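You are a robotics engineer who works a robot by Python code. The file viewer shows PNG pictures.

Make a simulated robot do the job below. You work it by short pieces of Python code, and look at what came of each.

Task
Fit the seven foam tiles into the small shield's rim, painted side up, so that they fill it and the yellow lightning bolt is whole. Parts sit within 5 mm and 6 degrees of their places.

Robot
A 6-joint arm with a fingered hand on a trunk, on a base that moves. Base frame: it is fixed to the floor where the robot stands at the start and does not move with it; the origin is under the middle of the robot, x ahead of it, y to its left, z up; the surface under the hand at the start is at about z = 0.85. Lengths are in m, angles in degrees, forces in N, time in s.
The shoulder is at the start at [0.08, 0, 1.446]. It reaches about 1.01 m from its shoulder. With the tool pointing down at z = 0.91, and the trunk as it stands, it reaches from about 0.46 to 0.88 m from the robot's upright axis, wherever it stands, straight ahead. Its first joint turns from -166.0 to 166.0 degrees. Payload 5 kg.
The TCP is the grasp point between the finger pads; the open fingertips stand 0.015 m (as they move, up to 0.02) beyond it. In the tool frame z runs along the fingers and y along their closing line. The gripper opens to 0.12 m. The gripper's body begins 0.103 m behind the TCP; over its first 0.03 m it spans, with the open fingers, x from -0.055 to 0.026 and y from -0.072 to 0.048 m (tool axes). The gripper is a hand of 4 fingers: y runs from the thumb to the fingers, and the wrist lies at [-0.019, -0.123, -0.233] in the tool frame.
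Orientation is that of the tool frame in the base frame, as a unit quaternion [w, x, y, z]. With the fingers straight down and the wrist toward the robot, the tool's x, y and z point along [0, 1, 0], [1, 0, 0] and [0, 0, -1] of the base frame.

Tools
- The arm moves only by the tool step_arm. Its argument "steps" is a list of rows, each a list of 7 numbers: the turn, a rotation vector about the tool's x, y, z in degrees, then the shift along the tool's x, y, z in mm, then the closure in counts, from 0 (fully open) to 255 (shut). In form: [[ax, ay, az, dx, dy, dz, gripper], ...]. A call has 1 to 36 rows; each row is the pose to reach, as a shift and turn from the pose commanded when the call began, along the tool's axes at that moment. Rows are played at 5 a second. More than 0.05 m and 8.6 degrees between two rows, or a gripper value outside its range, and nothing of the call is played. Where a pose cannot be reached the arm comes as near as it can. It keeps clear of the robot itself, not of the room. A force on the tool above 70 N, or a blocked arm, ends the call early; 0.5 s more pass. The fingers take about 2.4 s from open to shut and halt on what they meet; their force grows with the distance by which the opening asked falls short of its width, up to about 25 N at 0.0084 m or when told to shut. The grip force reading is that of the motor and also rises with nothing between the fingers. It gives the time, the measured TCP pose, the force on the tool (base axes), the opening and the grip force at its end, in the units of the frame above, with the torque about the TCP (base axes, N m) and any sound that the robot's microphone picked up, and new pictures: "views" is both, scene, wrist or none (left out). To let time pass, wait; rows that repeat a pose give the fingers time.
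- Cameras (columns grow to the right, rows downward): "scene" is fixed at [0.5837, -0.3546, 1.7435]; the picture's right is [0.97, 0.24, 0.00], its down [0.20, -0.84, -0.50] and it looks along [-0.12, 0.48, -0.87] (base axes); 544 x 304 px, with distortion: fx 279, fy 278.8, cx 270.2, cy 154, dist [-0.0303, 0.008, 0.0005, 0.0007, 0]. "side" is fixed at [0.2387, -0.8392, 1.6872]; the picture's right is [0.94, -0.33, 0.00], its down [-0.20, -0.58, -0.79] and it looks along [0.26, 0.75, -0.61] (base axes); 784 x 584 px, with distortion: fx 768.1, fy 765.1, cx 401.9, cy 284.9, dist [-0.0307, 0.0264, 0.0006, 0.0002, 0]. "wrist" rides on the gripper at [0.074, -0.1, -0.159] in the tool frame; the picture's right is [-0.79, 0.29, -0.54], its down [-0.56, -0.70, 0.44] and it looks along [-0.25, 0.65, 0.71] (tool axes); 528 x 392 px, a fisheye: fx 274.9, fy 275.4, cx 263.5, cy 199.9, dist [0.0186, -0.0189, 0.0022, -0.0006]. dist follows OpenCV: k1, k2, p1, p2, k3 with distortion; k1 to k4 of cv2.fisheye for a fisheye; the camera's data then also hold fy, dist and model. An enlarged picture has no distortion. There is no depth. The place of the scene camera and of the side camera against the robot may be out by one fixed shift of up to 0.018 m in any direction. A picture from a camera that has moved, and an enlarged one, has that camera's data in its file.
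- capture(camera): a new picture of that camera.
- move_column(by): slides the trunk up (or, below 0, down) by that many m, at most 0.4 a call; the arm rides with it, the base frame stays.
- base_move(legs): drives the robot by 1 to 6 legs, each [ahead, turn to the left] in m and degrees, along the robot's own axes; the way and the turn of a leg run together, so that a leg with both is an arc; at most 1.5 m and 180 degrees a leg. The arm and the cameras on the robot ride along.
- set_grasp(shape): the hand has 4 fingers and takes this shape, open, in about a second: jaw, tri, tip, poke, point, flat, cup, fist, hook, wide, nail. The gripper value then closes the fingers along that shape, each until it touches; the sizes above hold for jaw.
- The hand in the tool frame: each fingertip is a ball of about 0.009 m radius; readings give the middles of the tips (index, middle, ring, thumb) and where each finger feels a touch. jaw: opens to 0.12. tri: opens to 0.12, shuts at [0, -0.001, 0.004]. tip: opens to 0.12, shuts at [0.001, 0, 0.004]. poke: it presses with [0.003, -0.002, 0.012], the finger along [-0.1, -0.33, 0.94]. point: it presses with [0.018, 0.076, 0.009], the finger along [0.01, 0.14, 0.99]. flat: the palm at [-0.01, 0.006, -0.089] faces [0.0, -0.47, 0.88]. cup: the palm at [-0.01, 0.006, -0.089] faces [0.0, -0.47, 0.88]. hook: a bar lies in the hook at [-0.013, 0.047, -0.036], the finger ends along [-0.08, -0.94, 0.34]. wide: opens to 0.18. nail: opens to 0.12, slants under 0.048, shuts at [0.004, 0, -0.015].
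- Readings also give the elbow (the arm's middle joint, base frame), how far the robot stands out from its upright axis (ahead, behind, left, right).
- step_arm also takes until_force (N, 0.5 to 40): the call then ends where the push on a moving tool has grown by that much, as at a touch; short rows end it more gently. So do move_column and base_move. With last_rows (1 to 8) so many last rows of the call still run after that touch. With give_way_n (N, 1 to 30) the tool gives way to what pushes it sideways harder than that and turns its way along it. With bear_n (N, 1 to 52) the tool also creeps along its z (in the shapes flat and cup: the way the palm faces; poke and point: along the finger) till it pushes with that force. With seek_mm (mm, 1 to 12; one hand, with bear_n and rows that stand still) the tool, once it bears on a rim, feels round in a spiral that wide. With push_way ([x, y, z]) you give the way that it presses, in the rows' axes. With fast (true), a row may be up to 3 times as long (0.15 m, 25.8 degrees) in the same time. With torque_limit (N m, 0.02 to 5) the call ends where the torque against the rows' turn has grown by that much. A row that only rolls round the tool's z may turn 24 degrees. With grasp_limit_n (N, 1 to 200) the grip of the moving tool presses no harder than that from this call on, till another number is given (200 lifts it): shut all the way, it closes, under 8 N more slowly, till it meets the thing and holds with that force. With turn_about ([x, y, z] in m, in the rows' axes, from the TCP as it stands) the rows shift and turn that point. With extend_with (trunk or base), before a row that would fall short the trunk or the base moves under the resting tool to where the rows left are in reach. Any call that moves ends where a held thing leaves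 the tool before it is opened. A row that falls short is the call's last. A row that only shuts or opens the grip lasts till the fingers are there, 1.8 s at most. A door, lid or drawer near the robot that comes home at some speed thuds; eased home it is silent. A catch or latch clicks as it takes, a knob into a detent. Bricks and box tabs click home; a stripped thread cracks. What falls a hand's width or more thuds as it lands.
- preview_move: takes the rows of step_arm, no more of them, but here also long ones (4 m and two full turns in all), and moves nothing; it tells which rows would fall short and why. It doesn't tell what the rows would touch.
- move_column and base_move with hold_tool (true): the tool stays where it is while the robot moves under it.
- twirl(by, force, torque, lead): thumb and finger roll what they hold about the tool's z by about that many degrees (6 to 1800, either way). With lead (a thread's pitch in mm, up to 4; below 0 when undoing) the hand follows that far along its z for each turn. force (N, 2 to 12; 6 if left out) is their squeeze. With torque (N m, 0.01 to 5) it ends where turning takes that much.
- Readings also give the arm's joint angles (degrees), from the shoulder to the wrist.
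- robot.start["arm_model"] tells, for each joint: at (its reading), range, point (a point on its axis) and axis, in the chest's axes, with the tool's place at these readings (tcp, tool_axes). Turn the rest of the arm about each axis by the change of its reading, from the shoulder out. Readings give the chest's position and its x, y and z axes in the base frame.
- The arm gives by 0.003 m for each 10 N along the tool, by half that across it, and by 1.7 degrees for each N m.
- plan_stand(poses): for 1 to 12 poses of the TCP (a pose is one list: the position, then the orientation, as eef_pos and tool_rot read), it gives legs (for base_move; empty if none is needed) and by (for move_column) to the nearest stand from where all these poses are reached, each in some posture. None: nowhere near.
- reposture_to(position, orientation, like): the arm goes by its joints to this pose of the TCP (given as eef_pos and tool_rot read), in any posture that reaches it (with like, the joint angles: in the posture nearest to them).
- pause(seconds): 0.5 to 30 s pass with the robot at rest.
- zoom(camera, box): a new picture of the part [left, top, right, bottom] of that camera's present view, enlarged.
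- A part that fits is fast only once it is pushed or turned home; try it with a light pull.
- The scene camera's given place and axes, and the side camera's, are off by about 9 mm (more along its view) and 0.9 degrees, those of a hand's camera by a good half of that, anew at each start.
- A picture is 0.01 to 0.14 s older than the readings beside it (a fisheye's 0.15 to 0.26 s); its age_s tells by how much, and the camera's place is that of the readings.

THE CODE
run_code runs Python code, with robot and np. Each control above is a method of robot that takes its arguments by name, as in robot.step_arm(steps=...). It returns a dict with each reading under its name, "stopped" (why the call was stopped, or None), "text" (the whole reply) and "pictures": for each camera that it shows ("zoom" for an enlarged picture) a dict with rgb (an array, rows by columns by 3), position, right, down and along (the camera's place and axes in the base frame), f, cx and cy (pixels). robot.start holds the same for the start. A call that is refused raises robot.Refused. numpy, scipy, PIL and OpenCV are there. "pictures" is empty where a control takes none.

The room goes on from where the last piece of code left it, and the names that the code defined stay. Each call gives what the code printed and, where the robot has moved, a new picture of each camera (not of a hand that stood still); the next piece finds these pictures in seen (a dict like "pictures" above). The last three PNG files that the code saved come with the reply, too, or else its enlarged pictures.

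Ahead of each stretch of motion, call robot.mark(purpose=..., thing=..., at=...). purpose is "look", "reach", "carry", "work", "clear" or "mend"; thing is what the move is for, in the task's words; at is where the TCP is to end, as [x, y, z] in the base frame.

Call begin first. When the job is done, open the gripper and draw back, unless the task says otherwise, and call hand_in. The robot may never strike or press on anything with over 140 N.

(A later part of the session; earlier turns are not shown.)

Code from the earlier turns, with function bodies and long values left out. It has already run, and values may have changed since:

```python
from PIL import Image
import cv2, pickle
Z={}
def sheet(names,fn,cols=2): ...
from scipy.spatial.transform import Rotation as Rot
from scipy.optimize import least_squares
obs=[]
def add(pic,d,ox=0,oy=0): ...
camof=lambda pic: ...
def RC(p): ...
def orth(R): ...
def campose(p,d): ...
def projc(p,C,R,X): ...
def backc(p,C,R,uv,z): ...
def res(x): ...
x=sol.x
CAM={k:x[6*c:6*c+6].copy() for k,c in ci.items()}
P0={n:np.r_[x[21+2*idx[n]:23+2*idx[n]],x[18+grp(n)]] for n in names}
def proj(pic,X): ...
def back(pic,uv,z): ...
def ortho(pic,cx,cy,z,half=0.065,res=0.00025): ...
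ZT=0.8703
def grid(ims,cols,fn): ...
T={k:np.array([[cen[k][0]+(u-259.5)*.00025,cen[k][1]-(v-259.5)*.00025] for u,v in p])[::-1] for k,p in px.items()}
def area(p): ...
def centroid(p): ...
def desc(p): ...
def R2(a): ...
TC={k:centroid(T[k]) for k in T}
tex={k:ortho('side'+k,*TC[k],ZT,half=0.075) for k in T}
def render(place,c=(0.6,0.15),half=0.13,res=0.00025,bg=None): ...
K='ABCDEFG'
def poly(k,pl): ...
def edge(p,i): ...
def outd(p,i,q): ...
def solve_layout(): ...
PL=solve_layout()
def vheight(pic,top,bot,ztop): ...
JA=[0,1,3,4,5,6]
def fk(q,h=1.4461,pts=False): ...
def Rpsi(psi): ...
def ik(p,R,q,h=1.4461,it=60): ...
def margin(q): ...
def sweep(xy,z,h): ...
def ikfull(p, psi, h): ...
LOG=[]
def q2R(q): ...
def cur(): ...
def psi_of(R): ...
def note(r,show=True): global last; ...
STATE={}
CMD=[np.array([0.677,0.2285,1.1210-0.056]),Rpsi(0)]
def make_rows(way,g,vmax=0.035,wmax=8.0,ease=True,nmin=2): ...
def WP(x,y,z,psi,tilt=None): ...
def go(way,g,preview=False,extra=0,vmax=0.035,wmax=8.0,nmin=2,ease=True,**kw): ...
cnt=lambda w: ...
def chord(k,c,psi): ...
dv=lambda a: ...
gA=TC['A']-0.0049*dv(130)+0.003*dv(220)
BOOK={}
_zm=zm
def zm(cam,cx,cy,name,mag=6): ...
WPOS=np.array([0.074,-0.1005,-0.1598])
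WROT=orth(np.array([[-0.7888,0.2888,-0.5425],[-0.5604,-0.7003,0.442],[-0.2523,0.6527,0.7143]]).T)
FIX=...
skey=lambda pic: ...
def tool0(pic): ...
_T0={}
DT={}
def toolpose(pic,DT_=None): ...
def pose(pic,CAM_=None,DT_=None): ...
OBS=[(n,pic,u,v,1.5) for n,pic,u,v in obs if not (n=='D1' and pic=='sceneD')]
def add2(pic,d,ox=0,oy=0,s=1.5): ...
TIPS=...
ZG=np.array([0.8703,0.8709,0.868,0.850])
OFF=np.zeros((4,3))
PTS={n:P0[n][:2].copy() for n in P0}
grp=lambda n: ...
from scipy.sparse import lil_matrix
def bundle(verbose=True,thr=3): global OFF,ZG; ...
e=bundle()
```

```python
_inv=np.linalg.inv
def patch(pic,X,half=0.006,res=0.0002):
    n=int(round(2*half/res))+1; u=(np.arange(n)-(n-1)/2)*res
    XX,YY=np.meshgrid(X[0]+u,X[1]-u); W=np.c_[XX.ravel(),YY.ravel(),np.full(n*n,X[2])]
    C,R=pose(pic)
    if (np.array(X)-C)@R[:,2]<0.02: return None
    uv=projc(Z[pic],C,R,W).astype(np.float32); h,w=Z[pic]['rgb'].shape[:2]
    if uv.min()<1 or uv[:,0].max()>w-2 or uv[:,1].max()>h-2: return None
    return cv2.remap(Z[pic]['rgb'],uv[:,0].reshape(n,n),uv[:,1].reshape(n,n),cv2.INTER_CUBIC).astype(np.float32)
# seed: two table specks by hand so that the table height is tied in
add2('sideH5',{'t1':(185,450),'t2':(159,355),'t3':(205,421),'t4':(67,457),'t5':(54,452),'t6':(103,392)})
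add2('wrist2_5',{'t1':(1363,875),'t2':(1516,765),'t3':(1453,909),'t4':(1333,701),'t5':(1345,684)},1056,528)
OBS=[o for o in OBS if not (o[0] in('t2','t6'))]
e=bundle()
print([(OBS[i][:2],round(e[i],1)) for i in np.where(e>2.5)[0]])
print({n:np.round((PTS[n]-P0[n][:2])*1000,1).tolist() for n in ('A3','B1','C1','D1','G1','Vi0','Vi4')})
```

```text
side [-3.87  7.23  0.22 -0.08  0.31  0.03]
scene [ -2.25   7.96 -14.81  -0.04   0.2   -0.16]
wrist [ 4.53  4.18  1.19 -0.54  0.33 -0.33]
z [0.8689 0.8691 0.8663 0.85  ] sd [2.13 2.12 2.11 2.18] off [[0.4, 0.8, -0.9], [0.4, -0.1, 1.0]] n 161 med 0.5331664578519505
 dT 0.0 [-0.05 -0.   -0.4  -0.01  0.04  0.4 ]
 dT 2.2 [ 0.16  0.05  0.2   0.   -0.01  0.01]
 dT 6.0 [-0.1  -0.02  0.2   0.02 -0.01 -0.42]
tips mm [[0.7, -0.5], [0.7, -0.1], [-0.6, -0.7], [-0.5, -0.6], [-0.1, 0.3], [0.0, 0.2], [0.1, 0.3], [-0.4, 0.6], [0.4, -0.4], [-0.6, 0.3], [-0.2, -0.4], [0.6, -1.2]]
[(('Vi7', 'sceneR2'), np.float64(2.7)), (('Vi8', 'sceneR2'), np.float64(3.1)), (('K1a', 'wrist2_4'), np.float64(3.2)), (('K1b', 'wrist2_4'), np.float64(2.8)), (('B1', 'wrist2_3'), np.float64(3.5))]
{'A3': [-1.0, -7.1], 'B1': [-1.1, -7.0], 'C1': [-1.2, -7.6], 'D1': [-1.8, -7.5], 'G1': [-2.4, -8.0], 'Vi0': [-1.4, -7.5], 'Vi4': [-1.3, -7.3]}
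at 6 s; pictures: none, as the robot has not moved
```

```python
def blobs(pic,z,thr=14):
    im=Z[pic]['rgb'].astype(np.float32); g=im.mean(2)
    d=cv2.GaussianBlur(g,(0,0),1.6)-cv2.GaussianBlur(g,(0,0),5)
    a=np.abs(d); mx=cv2.dilate(a,np.ones((13,13)))
    ys,xs=np.where((a==mx)&(a>thr*0.4)); out=[]
    for u,v in zip(xs,ys):
        if not(15<u<im.shape[1]-15 and 15<v<im.shape[0]-15): continue
        X=back(pic,(u,v),z)[0]; p=patch(pic,X,0.004)
        if p is None: continue
        gg=p.mean(2); yy,xx=np.mgrid[-20:21,-20:21]; rr=np.hypot(xx,yy)
        ring=gg[(rr>11)&(rr<18)]; core=gg[rr<2.5].mean()
        if abs(core-ring.mean())>max(4.5*ring.std(),12): out.append((u,v,X,p[(rr>11)&(rr<18)].mean(0)))
    return out
def curT(k): return np.array([back('side'+k,projc(Z['side'+k],*campose(Z['side'+k],CAM0['side']),np.r_[p,0.8703])[0],ZG[0])[0,:2] for p in T0[k]])
CAM0={'side':x[:6].copy()}; T0={k:T[k].copy() for k in K}
inside=lambda p,X,m=0:cv2.pointPolygonTest((p*1000).astype(np.float32),(float(X[0]*1000),float(X[1]*1000)),True)>m*1000
FEAT={}
refs=['side'+k for k in K]+['sideR1','sideR2','sideR3','sideR4']
for pic in refs:
    for u,v,X,col in blobs(pic,ZG[3]):
        Xt=back(pic,(u,v),ZG[0])[0]; kk=[k for k in K if inside(curT(k),Xt,0.002)]
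        if kk: pre,XX=kk[0]+'s',Xt
        elif col[0]>col[1]*1.08 and col[0]<col[1]*1.6 and col[0]>80 and not inside(np.array([PTS['Vo%d'%i] for i in range(9)]),Xt,-0.035): pre,XX='ts',X
        else: continue
        if any(np.linalg.norm(PTS[n]-XX[:2])<0.003 for n in FEAT): continue
        n=pre+str(len(FEAT)); FEAT[n]=pic; PTS[n]=XX[:2].copy()
print(len(FEAT),sum(n[0]=='t' for n in FEAT))
def match(ref,pic,X,half=0.0035,srch=0.0025,minc=0.75):
    a=patch(ref,X,half); b=patch(pic,X,half+srch)
    if a is None or b is None: return None
    a=cv2.GaussianBlur(a.mean(2),(0,0),2); b=cv2.GaussianBlur(b.mean(2),(0,0),2)
    c=cv2.matchTemplate(b,a,cv2.TM_CCOEFF_NORMED); _,m,_,(i,j)=cv2.minMaxLoc(c)
    if m<minc or not(0<i<c.shape[1]-1 and 0<j<c.shape[0]-1): return None
    dx=.5*(c[j,i-1]-c[j,i+1])/(c[j,i-1]-2*c[j,i]+c[j,i+1]); dy=.5*(c[j-1,i]-c[j+1,i])/(c[j-1,i]-2*c[j,i]+c[j+1,i])
    return np.array(X)+[(i+dx-(c.shape[1]-1)/2)*.0002,-(j+dy-(c.shape[0]-1)/2)*.0002,0]
def automatch(pics,skip=''):
    cntm={}
    for n,ref in FEAT.items():
        if n[0] in skip: continue
        o=[q for q in OBS if q[0]==n and q[1]==ref]
        X=back(ref,o[0][2:4],ZG[grp(n)])[0] if o else np.r_[PTS[n],ZG[grp(n)]]
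        new=[]; done=set()
        for pic in pics:
            key=(camof(pic),skey(pic) if camof(pic)=='wrist' else 0)
            if camof(pic)=='side' or key in done: continue
            Y=match(ref,pic,X)
            if Y is not None:
                C,R=pose(pic); mmpx=((Y-C)@R[:,2])/Z[pic]['f']
                new.append((n,pic,*proj(pic,Y)[0],max(0.6,0.0002/mmpx))); done.add(key); cntm[key]=cntm.get(key,0)+1
        if new:
            if not o: OBS.append((n,ref,*proj(ref,X)[0],0.6))
            OBS.extend(new)
    print(cntm)
OBS=[o[:4]+(o[4]*1.5,) for o in OBS]
automatch([p for p in Z if 'H' not in p])
e=bundle(); print((e>3).sum())
OBS=[o for o,ee in zip(OBS,e) if ee<3.5]; e=bundle()
for key in sorted({o[1] for o in OBS}):
    if 'wrist' in key: print(key,np.round(np.median([ee for o,ee in zip(OBS,e) if o[1]==key]),2),sum(o[1]==key for o in OBS),end='; ')
print({n:np.round((PTS[n]-P0[n][:2])*1000,1).tolist() for n in ('A3','B1','C1','D1','G1','Vi0','Vi4')})
```

```text
127 74
{('scene', 0): 120, ('wrist', 0.0): 65, ('wrist', 6.0): 31, ('wrist', 2.2): 17}
side [-4.43  7.84 -5.9  -0.11  0.33  0.05]
scene [ -4.49   7.69 -17.92  -0.11   0.27  -0.16]
wrist [ 5.26  2.95  2.08 -0.84  0.15 -0.39]
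z [0.8685 0.8683 0.8655 0.8483] sd [2.05 2.08 2.09 2.06] off [[0.5, 1.3, -0.6], [0.8, -0.4, 1.2]] n 518 med 0.2094475271712038
 dT 0.0 [ 0.19  0.13  0.13 -0.06 -0.01  0.49]
 dT 2.2 [-0.01 -0.02 -0.72 -0.04  0.02  0.48]
 dT 6.0 [-0.16 -0.06  0.57 -0.08  0.02 -0.99]
tips mm [[0.9, -1.1], [0.6, -0.4], [-0.7, -0.9], [-0.7, -0.8], [-0.4, 1.2], [-0.6, 0.9], [0.1, -0.2], [-0.4, 0.3], [0.3, 0.1], [-0.6, 0.4], [-0.5, -0.8], [1.0, -2.1]]
0
side [-4.43  7.84 -5.9  -0.11  0.33  0.05]
scene [ -4.49   7.69 -17.92  -0.11   0.27  -0.16]
wrist [ 5.26  2.95  2.08 -0.84  0.15 -0.39]
z [0.8685 0.8683 0.8655 0.8483] sd [2.05 2.08 2.09 2.06] off [[0.5, 1.3, -0.6], [0.8, -0.4, 1.2]] n 518 med 0.20944752734604732
 dT 0.0 [ 0.19  0.13  0.13 -0.06 -0.01  0.49]
 dT 2.2 [-0.01 -0.02 -0.72 -0.04  0.02  0.48]
 dT 6.0 [-0.16 -0.06  0.57 -0.08  0.02 -0.99]
tips mm [[0.9, -1.1], [0.6, -0.4], [-0.7, -0.9], [-0.7, -0.8], [-0.4, 1.2], [-0.6, 0.9], [0.1, -0.2], [-0.4, 0.3], [0.3, 0.1], [-0.6, 0.4], [-0.5, -0.8], [1.0, -2.1]]
wrist1_1 0.19 4; wrist1_2 0.27 8; wrist1_3 0.07 1; wrist1_4 0.16 1; wrist1_5 0.33 3; wrist2_0 0.19 13; wrist2_1 0.19 1; wrist2_3 0.35 11; wrist2_4 0.18 3; wrist2_5 0.09 13; wrist2_6 0.73 5; wristA 0.18 35; wristB 0.21 7; wristC 0.22 13; wristFG 0.15 27; wristR1 0.33 9; wristR2 0.16 2; {'A3': [-1.6, -7.4], 'B1': [-1.1, -7.2], 'C1': [-1.0, -8.3], 'D1': [-2.6, -9.8], 'G1': [-2.3, -10.4], 'Vi0': [-1.3, -8.4], 'Vi4': [-2.1, -8.0]}
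at 6 s; pictures: none, as the robot has not moved
```

```python
def fkread(l):
    q=np.array(l['joint angles'])[JA]; p,R=fk(q,l['chest position'][2]); return p,R
for l in [robot.start]+LOG:
    p,R=fkread(l); Rr=q2R(l['tool_rot'])
    print(np.round((p-l['eef_pos'])*1000,1),np.round(np.degrees(Rot.from_matrix(R@Rr.T).as_rotvec()),2),l['robot x, y, heading'],l['chest axes'][0])
for n in ('wristA','wrist1_0','wrist2_0'):
    l=STATE[n]; R=q2R(l['tool_rot']); print(n,R.T@(Z[n]['position']-l['eef_pos']),np.round(R.T@RC(Z[n]),4).T.tolist())
# free resection of each wrist station from the mapped points
for k in (0.0,2.2,6.0):
    oo=[o for o in OBS if camof(o[1])=='wrist' and skey(o[1])==k]
    def f(d): 
        D={k:d[:6]}; return np.concatenate([(projc(dict(Z[o[1]],f=Z[o[1]]['f']*(1+d[6])),*pose(o[1],None,D),np.r_[PTS[o[0]],ZG[grp(o[0])]])[0]-o[2:4])/o[4] for o in oo]+[[d[6]/sf]])
    for sf in (1e-6,0.05):
        s=least_squares(f,np.r_[DT[k],0],loss='soft_l1',x_scale=1e-3)
        print(k,len(oo),np.round(s.x*np.array([1000]*3+[57.3]*3+[100]),2),round(np.median(np.abs(s.fun)),3))
```

```text
[0.7 0.2 0.9] [-0.03  0.06 -0.04] [-0.0034, -0.0032, -0.1] [1.0, 0.0, -0.0001]
[0.8 0.2 0.7] [-0.03  0.06 -0.04] [-0.0034, -0.0032, -0.1] [1.0, 0.0, 0.0]
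[-1. -1. -1.] [-0.03  0.06 -0.04] [-0.0034, -0.0032, -0.1] [1.0, 0.0, 0.0]
[-0.4 -0.1 -0.7] [-0.   -0.06 -0.04] [-0.0034, -0.0032, -0.1] [1.0, 0.0, -0.0001]
wristA [ 0.07412747 -0.10027253 -0.1608373 ] [[-0.7884, 0.2896, -0.5426], [-0.5611, -0.6999, 0.4418], [-0.2518, 0.6528, 0.7144]]
wrist1_0 [ 0.07362662 -0.10177338 -0.16024013] [[-0.7891, 0.2879, -0.5425], [-0.5597, -0.7008, 0.4422], [-0.2529, 0.6526, 0.7143]]
wrist2_0 [ 0.0751691  -0.10074652 -0.15948732] [[-0.7892, 0.2882, -0.5424], [-0.56, -0.7004, 0.4426], [-0.2523, 0.653, 0.714]]
0.0 93 [ 0.25  0.13  0.14 -0.06  0.    0.49 -0.  ] 0.093
0.0 93 [ 0.53 -0.02  0.   -0.05  0.03  0.5  -0.07] 0.092
2.2 17 [-0.1  -0.03 -0.78 -0.04 -0.01  0.49 -0.  ] 0.068
2.2 17 [ 0.06 -0.16 -0.87 -0.02  0.    0.49 -0.07] 0.05
6.0 46 [-0.23 -0.03  0.61 -0.12 -0.02 -1.03 -0.  ] 0.098
6.0 46 [-0.26  0.13  0.46 -0.14 -0.02 -1.03 -0.1 ] 0.073
at 6 s; pictures: none, as the robot has not moved
```

```python
print(Z['wrist2_0']['age_s'])
def shiftcmp(a,b):
    A=cv2.cvtColor(a,cv2.COLOR_RGB2GRAY).astype(np.float32); B=cv2.cvtColor(b,cv2.COLOR_RGB2GRAY).astype(np.float32)
    return cv2.phaseCorrelate(A[60:330,60:400],B[60:330,60:400])
p=zm('wrist',225,262,'wristT0',3); print(p['age_s'],shiftcmp(Z['wrist2_0']['rgb'],p['rgb']))
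r=robot.capture(camera='wrist'); print(r['text'],r['pictures']['wrist']['age_s'])
p=zm('wrist',225,262,'wristT1',3); print(p['age_s'],shiftcmp(Z['wrist2_0']['rgb'],p['rgb']))
```

```text
0.22
0.22 ((-0.012500224205638233, 0.003434594010627734), 0.9820582814471712)
taken 0.22
0.22 ((-0.0009170911653484382, 0.010029622265932403), 0.9855147631766865)
at 6 s; pictures: 067_zoom.png, 069_zoom.png
```

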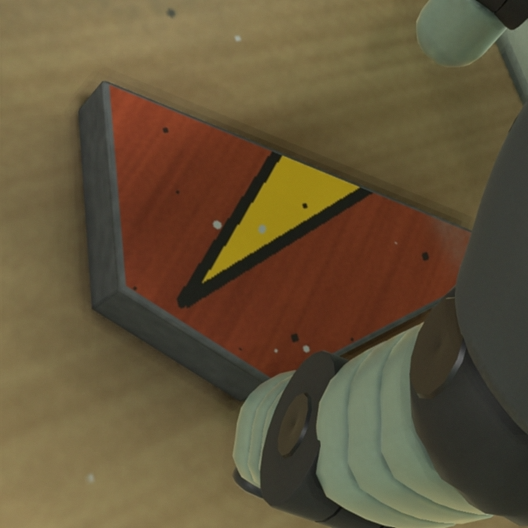

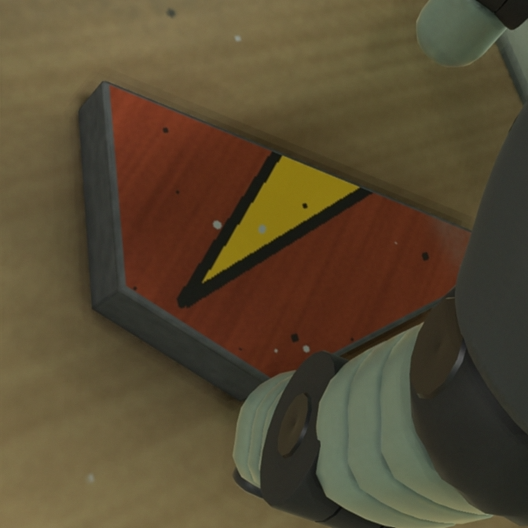

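```python
note(robot.pause(seconds=0.5))
p=zm('wrist',225,262,'wristT2',3); print(p['age_s'],shiftcmp(Z['wrist2_0']['rgb'],p['rgb']))
```

```text
t 6.5 p [0.5805 0.4316 0.9121] psi 129.62 zax [ 0.0007 -0.0019 -1.    ] F [-0.4, -0.5, 0.3] open 0.079 ff 0.1 stop None h 1.389
   tips [[-0.0004, 0.047, 0.005], [-0.0124, -0.0043, -0.0562], [-0.0325, -0.0077, -0.0663], [0.0003, -0.049, 0.0031]] q [-30.5, 52.9, 0.0, 38.5, 36.6, -96.7, -96.5]
    ['mean force: [0.31, 0.13, -0.03]']
0.232 ((3.734141531987632, 3.4730541449025054), 0.49259326526657543)
at 7 s; pictures: scene, wrist, side, 071_zoom.png
```

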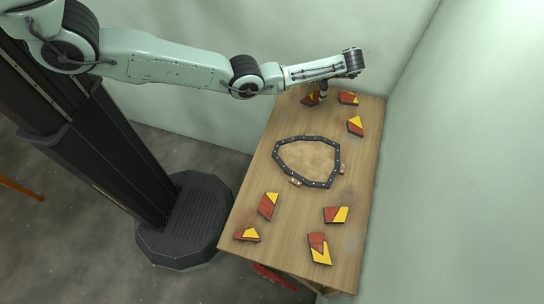

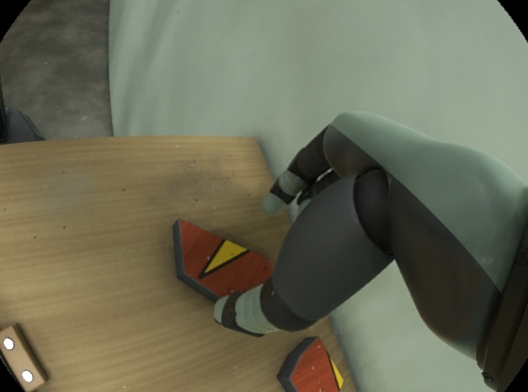

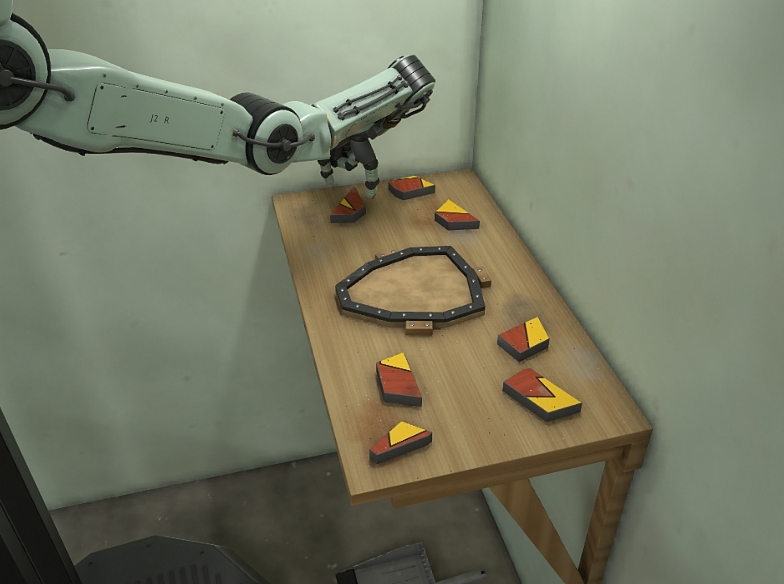

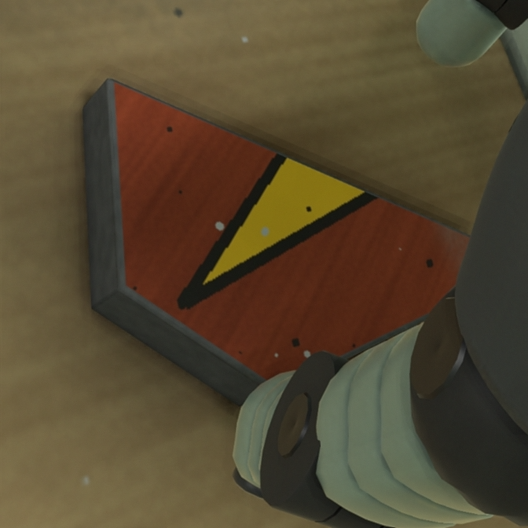

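```python
for i,(c,m) in enumerate([((225,262),3),((275,205),5),((232,312),5),((310,360),4),((40,350),4),((190,185),4),((80,215),3.5),((130,320),3)]): zm('wrist',*c,'wrist3_%d'%i,m)
zm('side',352,190,'sideH6',6); zm('scene',318,92,'sceneH6',6)
OBS=[o for o in OBS if not o[1].startswith('wrist2') and not o[1].startswith('wrist1')]
TIPS=[t for t in TIPS if t[0] not in('wrist2_1','wrist2_0')]+[('wrist3_1',0,240,264),('wrist3_0',0,453,29)]
DT[6.5]=np.array([0,0,0,0,0,0.008]); DT[6.0]=np.zeros(6)
automatch(['wrist3_%d'%i for i in range(8)])
e=bundle(); print((e>3).sum())
OBS=[o for o,ee in zip(OBS,e) if ee<3.5]
print({n:np.round((PTS[n]-P0[n][:2])*1000,1).tolist() for n in ('A3','B1','C1','D1','G1','Vi0','Vi4')})
def drawtips(pic,sc=1):
    im=Z[pic]['rgb'].copy(); pt,Rt=toolpose(pic); C,R=pose(pic)
    for i in (0,3):
        X=pt+Rt@np.array(STATE[pic]['fingertips'][i]); uv=proj(pic,X)[0]; r=0.009*Z[pic]['f']/((X-C)@R[:,2])
        cv2.circle(im,(int(uv[0]*16),int(uv[1]*16)),int(r*16),(255,0,255),1,cv2.LINE_AA,4)
    return im
grid([drawtips(n) for n in ('sideH6','sideH4','wrist3_1','wrist3_2')],2,'s1.png')
```

```text
{('wrist', 6.5): 25}
side [-7.21  4.53  6.86 -0.13  0.44  0.13]
scene [-3.18  4.56 -9.11 -0.14  0.3  -0.03]
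wrist [ 5.09  3.51  3.82 -0.68 -0.01 -0.64]
z [0.8707 0.8706 0.8678 0.8507] sd [2.03 2.06 2.1  2.05] off [[0.7, 0.0, -1.3], [0.3, -0.2, 0.6]] n 480 med 0.17406501773288166
 dT 0.0 [-0.09  0.06 -0.11 -0.05  0.01  0.04]
 dT 2.2 [ 0.13  0.05  0.21  0.   -0.    0.  ]
 dT 6.0 [ 0.08 -0.12 -0.03  0.    0.   -0.01]
 dT 6.5 [-0.1   0.01 -0.06 -0.04 -0.02 -0.01]
tips mm [[0.0, 0.6], [0.6, 0.3], [-0.1, 0.5], [-0.2, 0.1], [0.0, -0.2], [0.4, 0.8], [0.4, -0.1], [-0.4, 0.1], [-0.1, -0.7], [-0.3, -0.9], [0.1, -0.3], [0.1, -0.1]]
0
{'A3': [-0.7, -8.2], 'B1': [-1.3, -9.5], 'C1': [-2.5, -8.5], 'D1': [-2.4, -5.3], 'G1': [-4.3, -5.6], 'Vi0': [-2.3, -7.0], 'Vi4': [-0.9, -6.3]}
at 7 s; pictures: s1.png
```

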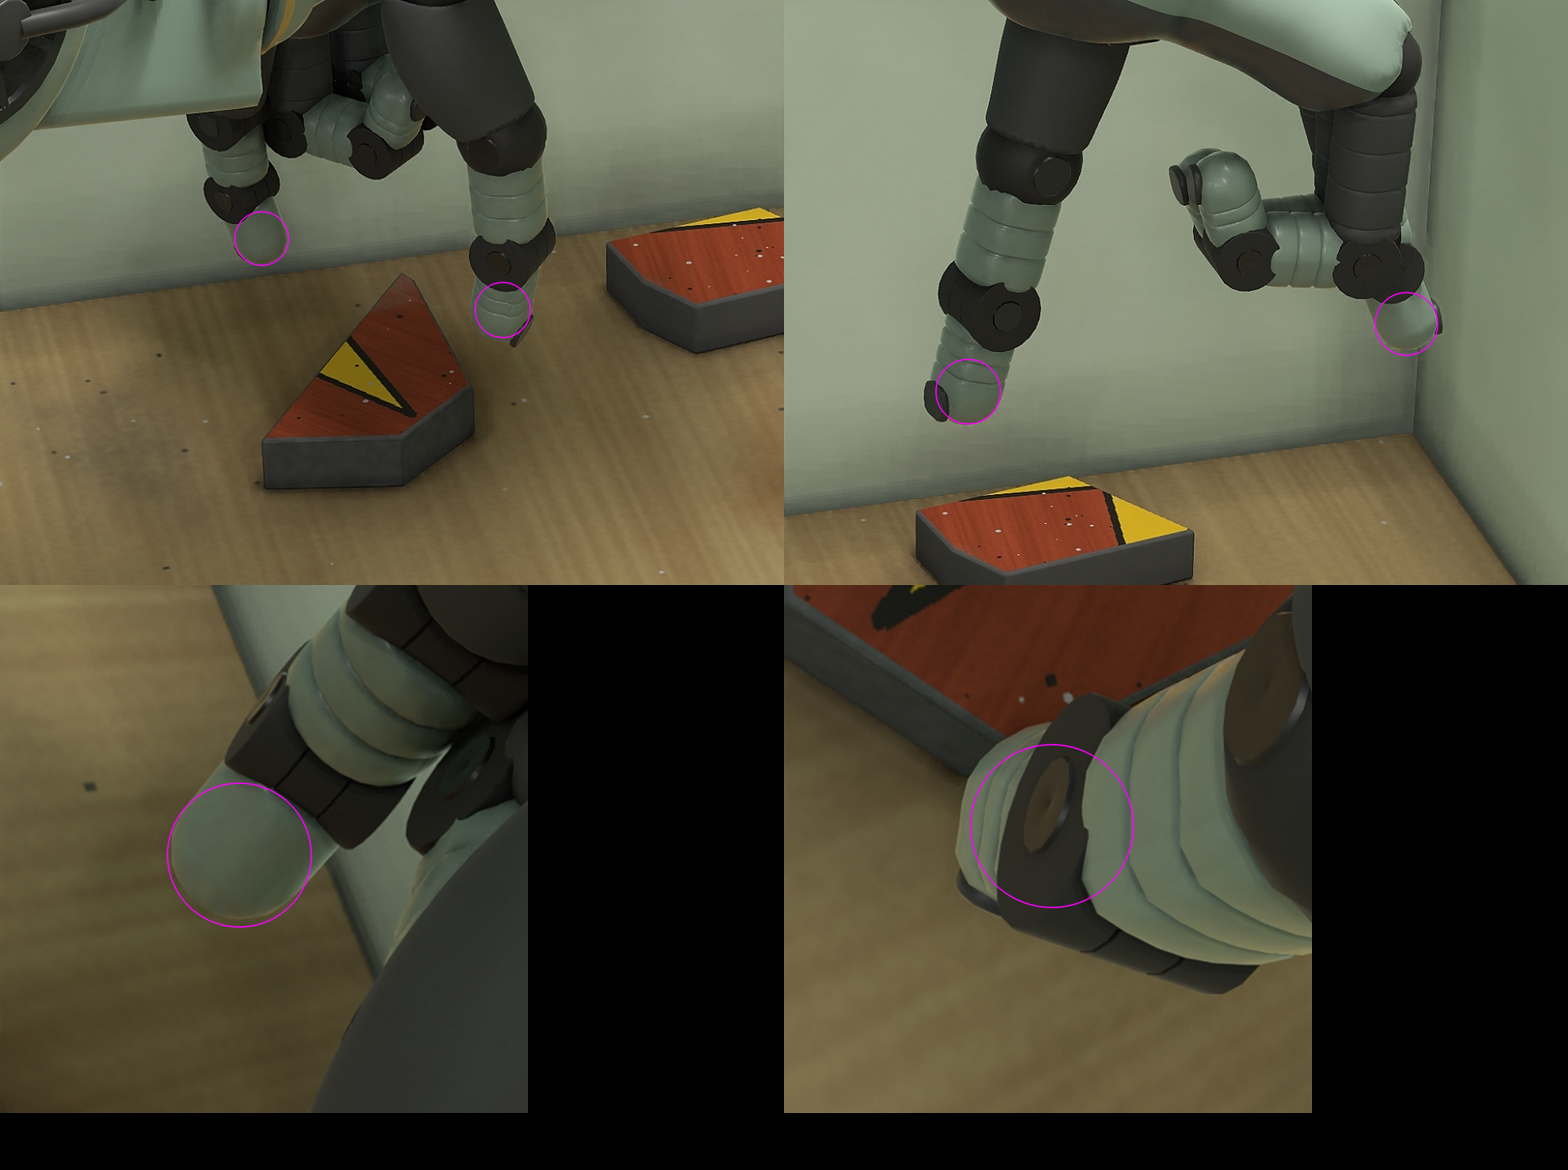

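```python
from scipy.ndimage import map_coordinates
def refresh():
    global ZT,ZF,ZTAB
    ZT=ZG[0]; ZTAB=ZT-0.020; ZF=ZTAB+0.012
    for k in K:
        T[k]=curT(k); TC[k]=centroid(T[k]); tex[k]=ortho('side'+k,*TC[k],ZT,half=0.075)
refresh()
RIM=np.array([PTS['Vi%d'%i] for i in range(9)])
def rimprof(pic,i,RIM):
    a,b=edge(RIM,i); t=(b-a)/np.linalg.norm(b-a); n=np.array([t[1],-t[0]]); C,R=pose(pic)
    far=((a+b)/2-C[:2])@n>0   # the inner wall faces the camera
    z=ZF if far else ZT-0.0004
    out=[]; g=Z[pic]['rgb'].astype(float)[...,0]; h,w=g.shape; d=np.linspace(-0.003,0.003,61)
    for s in np.linspace(0.15,0.85,15):
        P=a+(b-a)*s; uv=proj(pic,np.c_[P+d[:,None]*n,np.full(61,z)])
        if uv.min()<1 or uv[:,0].max()>w-2 or uv[:,1].max()>h-2: continue
        pr=map_coordinates(g,[uv[:,1],uv[:,0]],order=1)
        if pr[:8].mean()<pr[-8:].mean()+25 or pr[-8:].mean()>85: continue
        gr_=-np.gradient(cv2.GaussianBlur(pr[None],(0,0),1.5)[0]); j=gr_.argmax()
        if 4<j<56:
            ww=np.clip(gr_[j-4:j+5]-0.4*gr_[j],0,None); out.append((s,(d[j-4:j+5]*ww).sum()/ww.sum()))
    return far,np.array(out)
RE={}
for i in range(9):
    s=''
    for pic in ('sideR1','sideR2','sceneR1','sceneR2','wristR1','wristR2','wrist3_4'):
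        far,o=rimprof(pic,i,RIM)
        if len(o)>=7:
            c=np.polyfit(o[:,0],o[:,1],1); RE.setdefault(i,[]).append((pic,far,o))
            s+=' %s %s %.2f %.2f |'%(pic,'far' if far else 'near',c[1]*1000,(c[0]+c[1])*1000)
    print(i,s)
```

```text
0  sideR2 far -0.15 0.19 | sceneR1 far -0.41 -0.07 | sceneR2 far -0.16 0.18 | wristR1 far -0.22 0.08 | wristR2 far -0.19 0.08 |
1  sideR1 far 0.92 -0.03 | sideR2 far 0.93 -0.04 | sceneR1 far 0.78 -0.31 | wristR1 near 0.84 -0.22 | wristR2 near 0.83 -0.19 |
2  sideR1 far 0.02 -0.08 | sideR2 far -0.01 -0.10 | sceneR1 far -0.11 -0.33 | wristR1 near -0.05 -0.17 |
3  sideR1 far -0.18 0.27 | sceneR1 far -0.36 0.16 |
4  sideR1 near -0.28 0.41 | sceneR1 far 0.74 -0.23 | sceneR2 far 0.27 -0.12 |
5  sideR1 near -0.88 -0.77 | sceneR1 near -0.64 -0.46 | sceneR2 near -0.74 -0.72 |
6  sideR1 near -0.60 -0.76 | sideR2 near -0.59 -0.76 | sceneR1 near -0.34 -0.35 | sceneR2 near -0.54 -0.69 |
7  sideR2 near -0.89 0.05 | sceneR2 near -0.79 -0.00 | wristR2 far -0.81 0.06 |
8  sideR2 far 0.38 -0.44 | sceneR1 near 0.16 -0.63 | sceneR2 near 0.30 -0.46 |
at 7 s; pictures: none, as the robot has not moved
```

```python
def fromlines(p,offs):
    L=[]
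    for i in range(len(p)):
        a,b=edge(p,i); t=(b-a)/np.linalg.norm(b-a); n=np.array([t[1],-t[0]]); L.append((a+n*offs[i][0],b+n*offs[i][1]))
    out=[]
    for i in range(len(p)):
        (a,b),(c,d)=L[i-1],L[i]; s=np.linalg.solve(np.c_[b-a,c-d],c-a); out.append(a+(b-a)*s[0])
    return np.array(out)
offs=[]
for i in range(9):
    cs=[np.polyfit(o[:,0],o[:,1],1) for pic,far,o in RE[i] if not (pic.startswith('scene') and any(not q[0].startswith('scene') for q in RE[i]))]
    c=np.mean(cs,0); offs.append((c[1],c[0]+c[1]))
RIM=fromlines(RIM,offs); print(*desc(RIM))
def paintprof(pic,p,i,z):
    a,b=edge(p,i); Ln=np.linalg.norm(b-a); t=(b-a)/Ln; n=np.array([t[1],-t[0]]); C,R=pose(pic)
    v=C-np.r_[(a+b)/2,z]; vis=(v[:2]@n)/v[2]
    im=Z[pic]['rgb'].astype(float); g=im[...,0]; h,w=g.shape; d=np.linspace(-0.0035,0.002,56); out=[]
    for s in np.linspace(max(0.08,0.002/Ln),min(0.92,1-0.002/Ln),21):
        P=a+(b-a)*s; uv=proj(pic,np.c_[P+d[:,None]*n,np.full(56,z)])
        if uv.min()<1 or uv[:,0].max()>w-2 or uv[:,1].max()>h-2: continue
        pr=map_coordinates(g,[uv[:,1],uv[:,0]],order=1); pb=map_coordinates(im[...,2],[uv[:,1],uv[:,0]],order=1)
        if (pr[:8]-pb[:8]).min()<50: continue
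        gr_=-np.gradient(cv2.GaussianBlur(pr[None],(0,0),1.2)[0]); j=gr_.argmax()
        if 4<j<51:
            ww=np.clip(gr_[j-4:j+5]-0.4*gr_[j],0,None); out.append((s,(d[j-4:j+5]*ww).sum()/ww.sum()))
    out=np.array(out)
    if len(out)<8: return vis,None
    from scipy.stats import theilslopes
    c=theilslopes(out[:,1],out[:,0],method='joint'); return vis,(c[1],c[0]+c[1])
PE={}
for k in K:
    for i in range(len(T[k])):
        s=''
        for pic in ['side'+k,'scene'+k]+{'A':['wristA','wrist3_0'],'B':['wristB','wrist3_3'],'C':['wristC'],'F':['wristFG'],'G':['wristFG']}.get(k,[]):
            vis,o=paintprof(pic,T[k],i,ZT)
            if o: s+=' %s v%.1f %.2f %.2f |'%(pic[:6],vis,o[0]*1000,o[1]*1000); PE.setdefault((k,i),[]).append((pic,vis,o))
        print(k,i,s)
```

```text
len [77.4 59.2 83.4 71.5 40.5 73.8 83.5 58.9 77.5] dir [  95.9  164.7 -168.5 -147.4  -97.   -41.7  -20.5    6.2   75. ] int [159.1 111.2 153.2 158.9 129.6 124.8 158.8 153.3 111.2]
A 0  sideA v1.0 -0.30 -1.42 | sceneA v0.7 0.01 -1.16 | wristA v0.2 -0.42 -1.79 | wrist3 v0.4 -1.25 -2.04 |
A 1  sideA v-0.4 -0.77 -0.78 | sceneA v-0.0 -0.18 -1.22 | wristA v-0.1 -0.42 -0.63 | wrist3 v-0.1 -0.66 -0.86 |
A 2  sideA v-1.0 -0.37 -0.10 | sceneA v-0.4 -0.09 -0.46 | wristA v-0.2 -0.14 0.13 |
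A 3  sideA v-0.7 0.53 -0.37 | sceneA v-0.6 0.33 -0.57 | wristA v-0.3 0.77 -0.15 | wrist3 v-0.5 0.75 -0.32 |
A 4  sideA v1.6 -2.14 -0.93 | sceneA v0.8 -0.45 -0.68 | wristA v0.2 -0.59 -1.09 | wrist3 v0.3 -1.99 -1.76 |
B 0  sideB v1.2 -2.05 -1.95 | sceneB v0.5 -0.27 -1.64 | wristB v0.4 -0.69 -1.00 | wrist3 v0.7 -2.07 -1.86 |
B 1  sideB v1.5 -2.61 -1.69 | sceneB v0.9 -0.49 -1.83 | wristB v0.3 -2.31 -1.73 |
B 2  sideB v-1.3 0.13 -0.54 | sceneB v-0.6 0.28 -0.67 | wristB v-0.6 0.18 -0.78 |
B 3  sideB v-1.6 -0.08 0.10 | sceneB v-1.0 0.13 -0.80 | wristB v-0.4 0.04 0.33 | wrist3 v-0.8 -0.01 0.23 |
B 4  sideB v0.7 1.68 -1.93 | sceneB v0.2 0.17 -0.52 | wristB v0.3 0.01 -1.30 | wrist3 v0.5 -0.78 -1.37 |
C 0  sideC v1.0 -1.80 -1.89 | sceneC v0.4 -0.63 -1.49 | wristC v0.4 -1.65 -1.73 |
C 1  sideC v1.5 -1.42 -1.30 | sceneC v0.8 -0.76 0.02 | wristC v0.1 -1.54 -1.26 |
C 2  sideC v-1.0 -0.45 -0.44 | sceneC v-0.4 -0.36 -0.33 | wristC v-0.5 -0.35 -0.32 |
C 3  sideC v-0.7 -0.19 0.28 | sceneC v-0.5 -0.21 0.24 | wristC v0.1 -0.04 0.43 |
D 0  sideD v0.2 -0.71 -0.58 | sceneD v-0.2 -0.59 -0.41 |
D 1  sideD v1.0 -1.72 -1.16 | sceneD v0.2 -1.11 -1.04 |
D 2  sideD v-0.3 -0.89 -0.59 | sceneD v0.1 0.26 -0.71 |
D 3  sideD v-0.9 -0.22 0.02 | sceneD v-0.4 -0.28 -0.06 |
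E 0  sideE v0.6 -1.42 -1.01 | sceneE v-0.1 -1.22 -0.62 |
E 1  sideE v0.8 -1.69 -1.64 | sceneE v0.2 -1.37 -1.44 |
E 2  sideE v0.5 -1.70 -1.15 | sceneE v0.2 -1.37 -0.95 |
E 3  sideE v-0.8 -0.18 -0.32 | sceneE v-0.1 -0.03 -0.36 |
E 4  sideE v-0.6 -0.18 -0.13 | sceneE v-0.3 -0.21 -0.10 |
F 0  sideF v0.8 -1.16 -1.30 | sceneF v0.2 -0.63 -1.19 | wristF v0.0 -0.62 -1.01 |
F 1  sideF v0.8 -1.57 -1.16 | sceneF v0.3 -1.46 -0.88 | wristF v-1.0 -2.55 -0.77 |
F 2  sideF v-0.5 -0.53 -0.57 | sceneF v-0.2 -0.45 -0.44 | wristF v-0.6 -0.61 -0.53 |
F 3  sideF v-0.8 -0.33 -0.19 | sceneF v-0.3 -0.43 -0.13 | wristF v0.8 -0.58 0.53 |
G 0  sideG v-0.7 -0.55 -0.15 | sceneG v-0.2 -0.49 -0.16 | wristF v1.0 -0.17 0.24 |
G 1  sideG v0.8 -1.41 -1.44 | sceneG v0.2 -1.08 -1.36 | wristF v-0.2 -1.25 -1.36 |
G 2  sideG v0.8 -1.32 -1.57 | sceneG v0.2 -1.30 -1.59 | wristF v-1.2 -1.44 -1.62 |
G 3  sideG v-0.9 -0.10 -0.61 | sceneG v-0.2 -0.12 -0.52 | wristF v0.1 -0.13 -0.36 |
G 4  sideG v-1.0 -0.67 -0.67 | sceneG v-0.3 -0.46 -0.65 | wristF v0.9 0.30 -0.35 |
at 7 s; pictures: none, as the robot has not moved
```

```python
from scipy.stats import theilslopes
def paintpts(pic,p3,rng=(-0.003,0.0025),ns=21):
    """p3: 3D polygon (paint). returns list of (edge, s, offset, uv)"""
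    im=Z[pic]['rgb'].astype(np.float32); g=im[...,0]-im[...,2]; h,w=g.shape; N=int(round((rng[1]-rng[0])/1e-4))+1; d=np.linspace(*rng,N); out=[]
    nz=np.cross(p3[1]-p3[0],p3[2]-p3[1]); nz/=np.linalg.norm(nz); C,R=pose(pic)
    for i in range(len(p3)):
        a,b=edge(p3,i); Ln=np.linalg.norm(b-a); t=(b-a)/Ln; n=np.cross(t,nz)
        for s in np.linspace(0.0025/Ln,1-0.0025/Ln,max(3,int(Ln/0.003))):
            P=a+(b-a)*s; uv=projc(Z[pic],C,R,P+d[:,None]*n)
            if uv.min()<1 or uv[:,0].max()>w-2 or uv[:,1].max()>h-2: continue
            pr=map_coordinates(g,[uv[:,1],uv[:,0]],order=1); rr=map_coordinates(im[...,0],[uv[:,1],uv[:,0]],order=1)
            if pr[:6].min()<0.55*rr[:6].mean() or pr[:6].min()<35: continue
            gr_=-np.gradient(cv2.GaussianBlur(pr[None],(0,0),1.5)[0]); j=gr_.argmax()
            if 4<j<N-5:
                ww=np.clip(gr_[j-4:j+5]-0.4*gr_[j],0,None); o=(d[j-4:j+5]*ww).sum()/ww.sum()
                out.append((i,s,o,projc(Z[pic],C,R,P+o*n)[0]))
    return out
TP={}
for k in K:
    p=T[k]; res_={}
    for pic in ['side'+k,'scene'+k]+{'A':['wristA','wrist3_0'],'B':['wristB','wrist3_3'],'C':['wristC'],'G':['wristFG']}.get(k,[]):
        for i,s,o,uv in paintpts(pic,np.c_[p,np.full(len(p),ZT)],(-0.0035,0.002)): res_.setdefault(i,{}).setdefault(pic,[]).append((s,o))
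    offs=[]
    for i in range(len(p)):
        al=np.concatenate([np.array(v) for v in res_[i].values()]); a,b=edge(p,i)
        if np.linalg.norm(b-a)>0.02: c=theilslopes(al[:,1],al[:,0],method='joint')[:2]
        else: c=(0,np.median(al[:,1]))
        offs.append((c[1],c[0]+c[1]))
        print(k,i,np.round(np.array(offs[-1])*1000,2),{q[:6]:round(float(np.median([o-c[1]-c[0]*s for s,o in v]))*1000,2) for q,v in res_[i].items()})
    TP[k]=fromlines(p,offs)
BEV=0.0008
for k in K:
    T[k]=fromlines(TP[k],[(BEV,BEV)]*len(TP[k])); TC[k]=centroid(T[k]); tex[k]=ortho('side'+k,*TC[k],ZT,half=0.075)
init={k:(PL[k][0]-0.002,PL[k][1]-0.007,PL[k][2]) for k in K}
PL=solve_layout()
for k in K: print(k,np.round(TC[k],4),np.round(PL[k],4))
Image.fromarray(render(PL,c=(0.598,0.143))).save('s1.png')
```

```text
A 0 [-1.26 -2.16] {'sideA': -0.01, 'sceneA': -0.16, 'wristA': 0.02, 'wrist3': 0.01}
A 1 [-0.96 -0.86] {'sideA': -0.02, 'sceneA': -0.06, 'wristA': 0.04, 'wrist3': 0.04}
Traceback (most recent call last):
  File "code24", line 26, in <module>
    al=np.concatenate([np.array(v) for v in res_[i].values()]); a,b=edge(p,i)
                                            ~~~~^^^
KeyError: 2
at 7 s; pictures: none, as the robot has not moved
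```

```python
TP={}
for k in K:
    p=T[k]; res_={}
    for pic in ['side'+k,'scene'+k]+{'A':['wristA','wrist3_0'],'B':['wristB','wrist3_3'],'C':['wristC'],'G':['wristFG']}.get(k,[]):
        for i,s,o,uv in paintpts(pic,np.c_[p,np.full(len(p),ZT)],(-0.0035,0.002)): res_.setdefault(i,{}).setdefault(pic,[]).append((s,o))
    offs=[]
    for i in range(len(p)):
        if i not in res_: offs.append((-0.0004,-0.0004)); continue
        al=np.concatenate([np.array(v) for v in res_[i].values()]); a,b=edge(p,i)
        if np.linalg.norm(b-a)>0.02: c=theilslopes(al[:,1],al[:,0],method='joint')[:2]
        else: c=(0,np.median(al[:,1]))
        offs.append((c[1],c[0]+c[1]))
        print(k,i,np.round(np.array(offs[-1])*1000,2),{q[:6]:round(float(np.median([o-c[1]-c[0]*s for s,o in v]))*1000,2) for q,v in res_[i].items()})
    TP[k]=fromlines(p,offs)
BEV=0.0008
for k in K:
    T[k]=fromlines(TP[k],[(BEV,BEV)]*len(TP[k])); TC[k]=centroid(T[k]); tex[k]=ortho('side'+k,*TC[k],ZT,half=0.075)
init={k:(PL[k][0]-0.002,PL[k][1]-0.007,PL[k][2]) for k in K}
PL=solve_layout()
for k in K: print(k,np.round(TC[k],4),np.round(PL[k],4))
Image.fromarray(render(PL,c=(0.598,0.143))).save('s1.png')
```

```text
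A 0 [-1.26 -2.16] {'sideA': -0.01, 'sceneA': -0.16, 'wristA': 0.02, 'wrist3': 0.01}
A 1 [-0.96 -0.86] {'sideA': -0.02, 'sceneA': -0.06, 'wristA': 0.04, 'wrist3': 0.04}
A 3 [ 0.55 -0.4 ] {'sideA': -0.08, 'sceneA': -0.13, 'wristA': 0.03, 'wrist3': 0.0}
A 4 [-1.99 -1.79] {'sideA': 0.01, 'sceneA': -0.14, 'wristA': 0.04, 'wrist3': -0.0}
B 0 [-2.16 -1.84] {'sideB': -0.03, 'sceneB': -0.01, 'wristB': 0.02, 'wrist3': 0.01}
B 1 [-2.62 -1.75] {'sideB': 0.07, 'sceneB': 0.14, 'wristB': -0.02, 'wrist3': -0.01}
B 2 [ 0.13 -0.62] {'sideB': 0.09, 'sceneB': 0.07, 'wristB': -0.18, 'wrist3': -0.01}
B 3 [-0.06  0.14] {'sideB': 0.05, 'sceneB': -0.13, 'wristB': -0.01, 'wrist3': 0.02}
B 4 [-0.88 -1.46] {'sideB': -0.05, 'sceneB': -0.08, 'wristB': 0.01, 'wrist3': 0.03}
C 0 [-1.73 -1.95] {'sideC': -0.0, 'sceneC': -0.07, 'wristC': 0.06}
C 1 [-2.23 -1.71] {'sideC': 0.01, 'sceneC': -0.04, 'wristC': 0.0}
C 2 [-0.34 -0.44] {'sideC': 0.01, 'sceneC': -0.07, 'wristC': 0.0}
C 3 [-0.23  0.2 ] {'sideC': -0.01, 'sceneC': -0.06, 'wristC': 0.16}
D 0 [-0.77 -0.74] {'sideD': 0.02, 'sceneD': -0.13}
D 1 [-1.64 -1.48] {'sideD': 0.01, 'sceneD': -0.02}
D 2 [-1.03 -0.63] {'sideD': -0.01, 'sceneD': 0.06}
D 3 [-0.27 -0.1 ] {'sideD': 0.05, 'sceneD': -0.12}
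E 0 [-1.27 -1.27] {'sideE': 0.01, 'sceneE': -0.03}
E 1 [-1.68 -1.7 ] {'sideE': -0.0, 'sceneE': -0.0}
E 2 [-1.42 -1.42] {'sideE': -0.01, 'sceneE': 0.01}
E 3 [-0.21 -0.4 ] {'sideE': 0.0, 'sceneE': -0.0}
E 4 [-0.28 -0.32] {'sideE': 0.03, 'sceneE': -0.05}
F 0 [-1.17 -1.28] {'sideF': -0.0, 'sceneF': 0.0}
F 1 [-1.56 -0.99] {'sideF': -0.1, 'sceneF': 0.06}
F 2 [-0.58 -0.63] {'sideF': -0.02, 'sceneF': 0.04}
F 3 [-0.41 -0.39] {'sideF': 0.05, 'sceneF': -0.1}
G 0 [-0.64 -0.31] {'sideG': 0.01, 'sceneG': -0.06, 'wristF': 0.04}
G 1 [-1.43 -1.42] {'sideG': -0.0, 'sceneG': 0.04, 'wristF': -0.06}
G 2 [-1.33 -1.58] {'sideG': 0.0, 'sceneG': -0.01, 'wristF': -0.1}
G 3 [-0.19 -0.63] {'sideG': 0.0, 'sceneG': -0.05, 'wristF': 0.02}
G 4 [-0.72 -0.72] {'sideG': 0.07, 'sceneG': -0.07, 'wristF': 0.02}
gaps rim, tile [1.2029179  1.98451592] rms 0.18668496045733068 [-0.8  0.7  0.2 -0.2 -0.   0.3  0.2  0.   0.1 -0.1 -0.  -0.   0.  -0.   0.  -0.1  0.  -0.   0.1 -0.1 -0.  -0.  -0.1  0.  -0.2  0.1  0.1  0.  -0.2  0.2 -0.1
 -0.  -0.   0.2  0.1 -0.1  0.1 -0.1 -0.   0.2 -0.1 -0.  -0.1  0.   0.1  0.1  0.  -0.1]
A [0.5792 0.4301] [   0.5241    0.1425 -130.5837]
B [0.7183 0.4634] [  0.5663   0.176  -85.4365]
C [0.7611 0.3291] [ 0.5819  0.1065 -6.422 ]
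D [ 0.5059 -0.0606] [   0.672     0.1795 -165.9665]
E [ 0.4691 -0.1742] [ 0.6793  0.1059 68.8073]
F [ 0.7286 -0.0423] [  0.6212   0.1871 -94.4116]
G [ 0.6924 -0.1593] [  0.6328   0.1042 166.795 ]
at 7 s; pictures: s1.png
```

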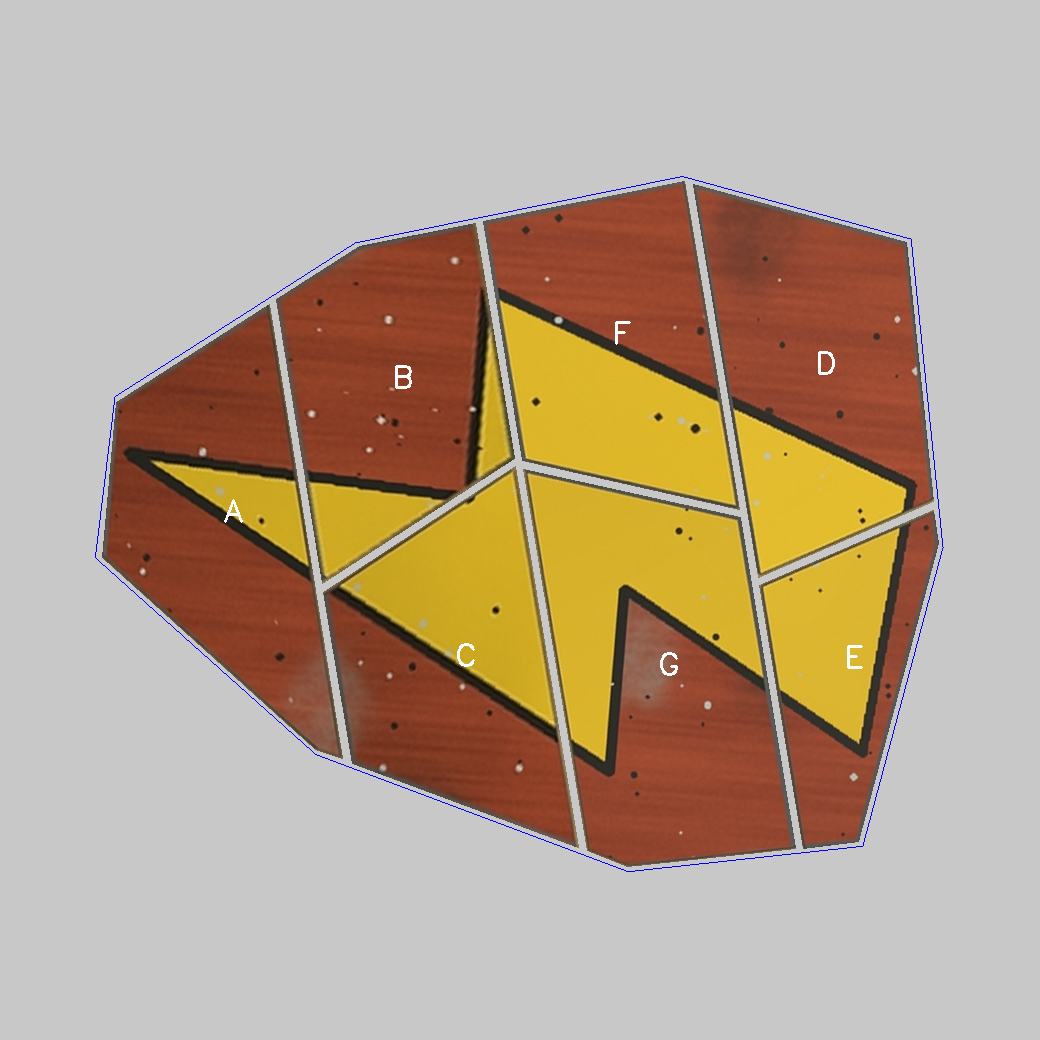

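```python
cnt=lambda w:int(np.clip(round(255*(1-w/0.1225)),0,255))
def pinch(k,psi,side=0.0):
    """middle of the two ball centres for a pinch along psi, shifted by side along tool x"""
    c=TC[k]+side*dv(psi+90); big=fromlines(T[k],[(0.009,0.009)]*len(T[k])); d=dv(psi); s_=[]
    for i in range(len(big)):
        a,b=edge(big,i); s,t=np.linalg.solve(np.c_[d,a-b],a-c)
        if 0<=t<=1:
            a0,b0=edge(T[k],i); L=np.linalg.norm(b0-a0); u=(c+s*d-a0)@(b0-a0)/L; n=np.array([(b0-a0)[1],-(b0-a0)[0]])/L
            s_.append((s,i,u,L-u,np.degrees(np.arccos(abs(n@d)))))
    s_.sort(); w=s_[-1][0]-s_[0][0]-0.018
    print(k,'width %.1f'%(w*1000),['edge %d ends %.1f %.1f ang %.1f'%(i,u*1000,v*1000,an) for s,i,u,v,an in s_])
    return c+d*((s_[0][0]+s_[-1][0])/2+0.0007),w
gA,wA=pinch('A',130,0.003); print(gA)
robot.mark(purpose='reach',thing='foam tile with the tip of the bolt',at=[gA[0],gA[1],ZT-0.001])
go([WP(gA[0],gA[1],0.893,130),WP(gA[0],gA[1],ZT-0.001,130)],lambda u:cnt(0.075-u*(0.075-wA-0.014)),vmax=0.016)
go([WP(gA[0],gA[1],ZT-0.001,130)],255,grasp_limit_n=8,nmin=2)
```

```text
A width 49.1 ['edge 0 ends 27.4 11.5 ang 4.3', 'edge 3 ends 61.1 53.7 ang 9.8']
[0.57956414 0.42498126]
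t 8.0 p [0.5799 0.4238 0.8708] psi 129.62 zax [ 0.0007 -0.0019 -1.    ] F [-0.1, -0.2, 0.1] open 0.0606 ff 0.0 stop None h 1.389
   tips [[0.0005, 0.0394, 0.005], [-0.0117, -0.0039, -0.0548], [-0.0317, -0.007, -0.0662], [0.0001, -0.0417, 0.004]] q [-30.0, 53.8, 0.0, 29.6, 36.3, -90.5, -101.7]
    ["joints allow a turn about the tool's z of: [200.0, 0.0]"]
   read-cmd mm [ 0.3 -1.2  1.1] deg [-0.11 -0.04 -0.38]
t 9.7 p [0.5798 0.4237 0.8706] psi 129.62 zax [ 0.0007 -0.0019 -1.    ] F [-0.6, -0.4, 0.2] open 0.0448 ff 8.3 stop None h 1.389
   tips [[0.0002, 0.0307, 0.005], [-0.0112, -0.0038, -0.0645], [-0.0332, -0.0078, -0.0728], [0.0002, -0.0337, 0.0037]] q [-30.0, 53.7, 0.0, 29.7, 36.3, -90.5, -101.7]
    ['mean force: [0.06, -0.04, 0.09]', 'touch: [[-0.0008, 0.0239, 0.0048], -, -, [-0.0013, -0.0264, 0.0028]]', "joints allow a turn about the tool's z of: [200.0, 0.0]"]
   read-cmd mm [ 0.2 -1.3  0.9] deg [-0.11 -0.04 -0.38]
at 10 s; pictures: scene, wrist, side
```

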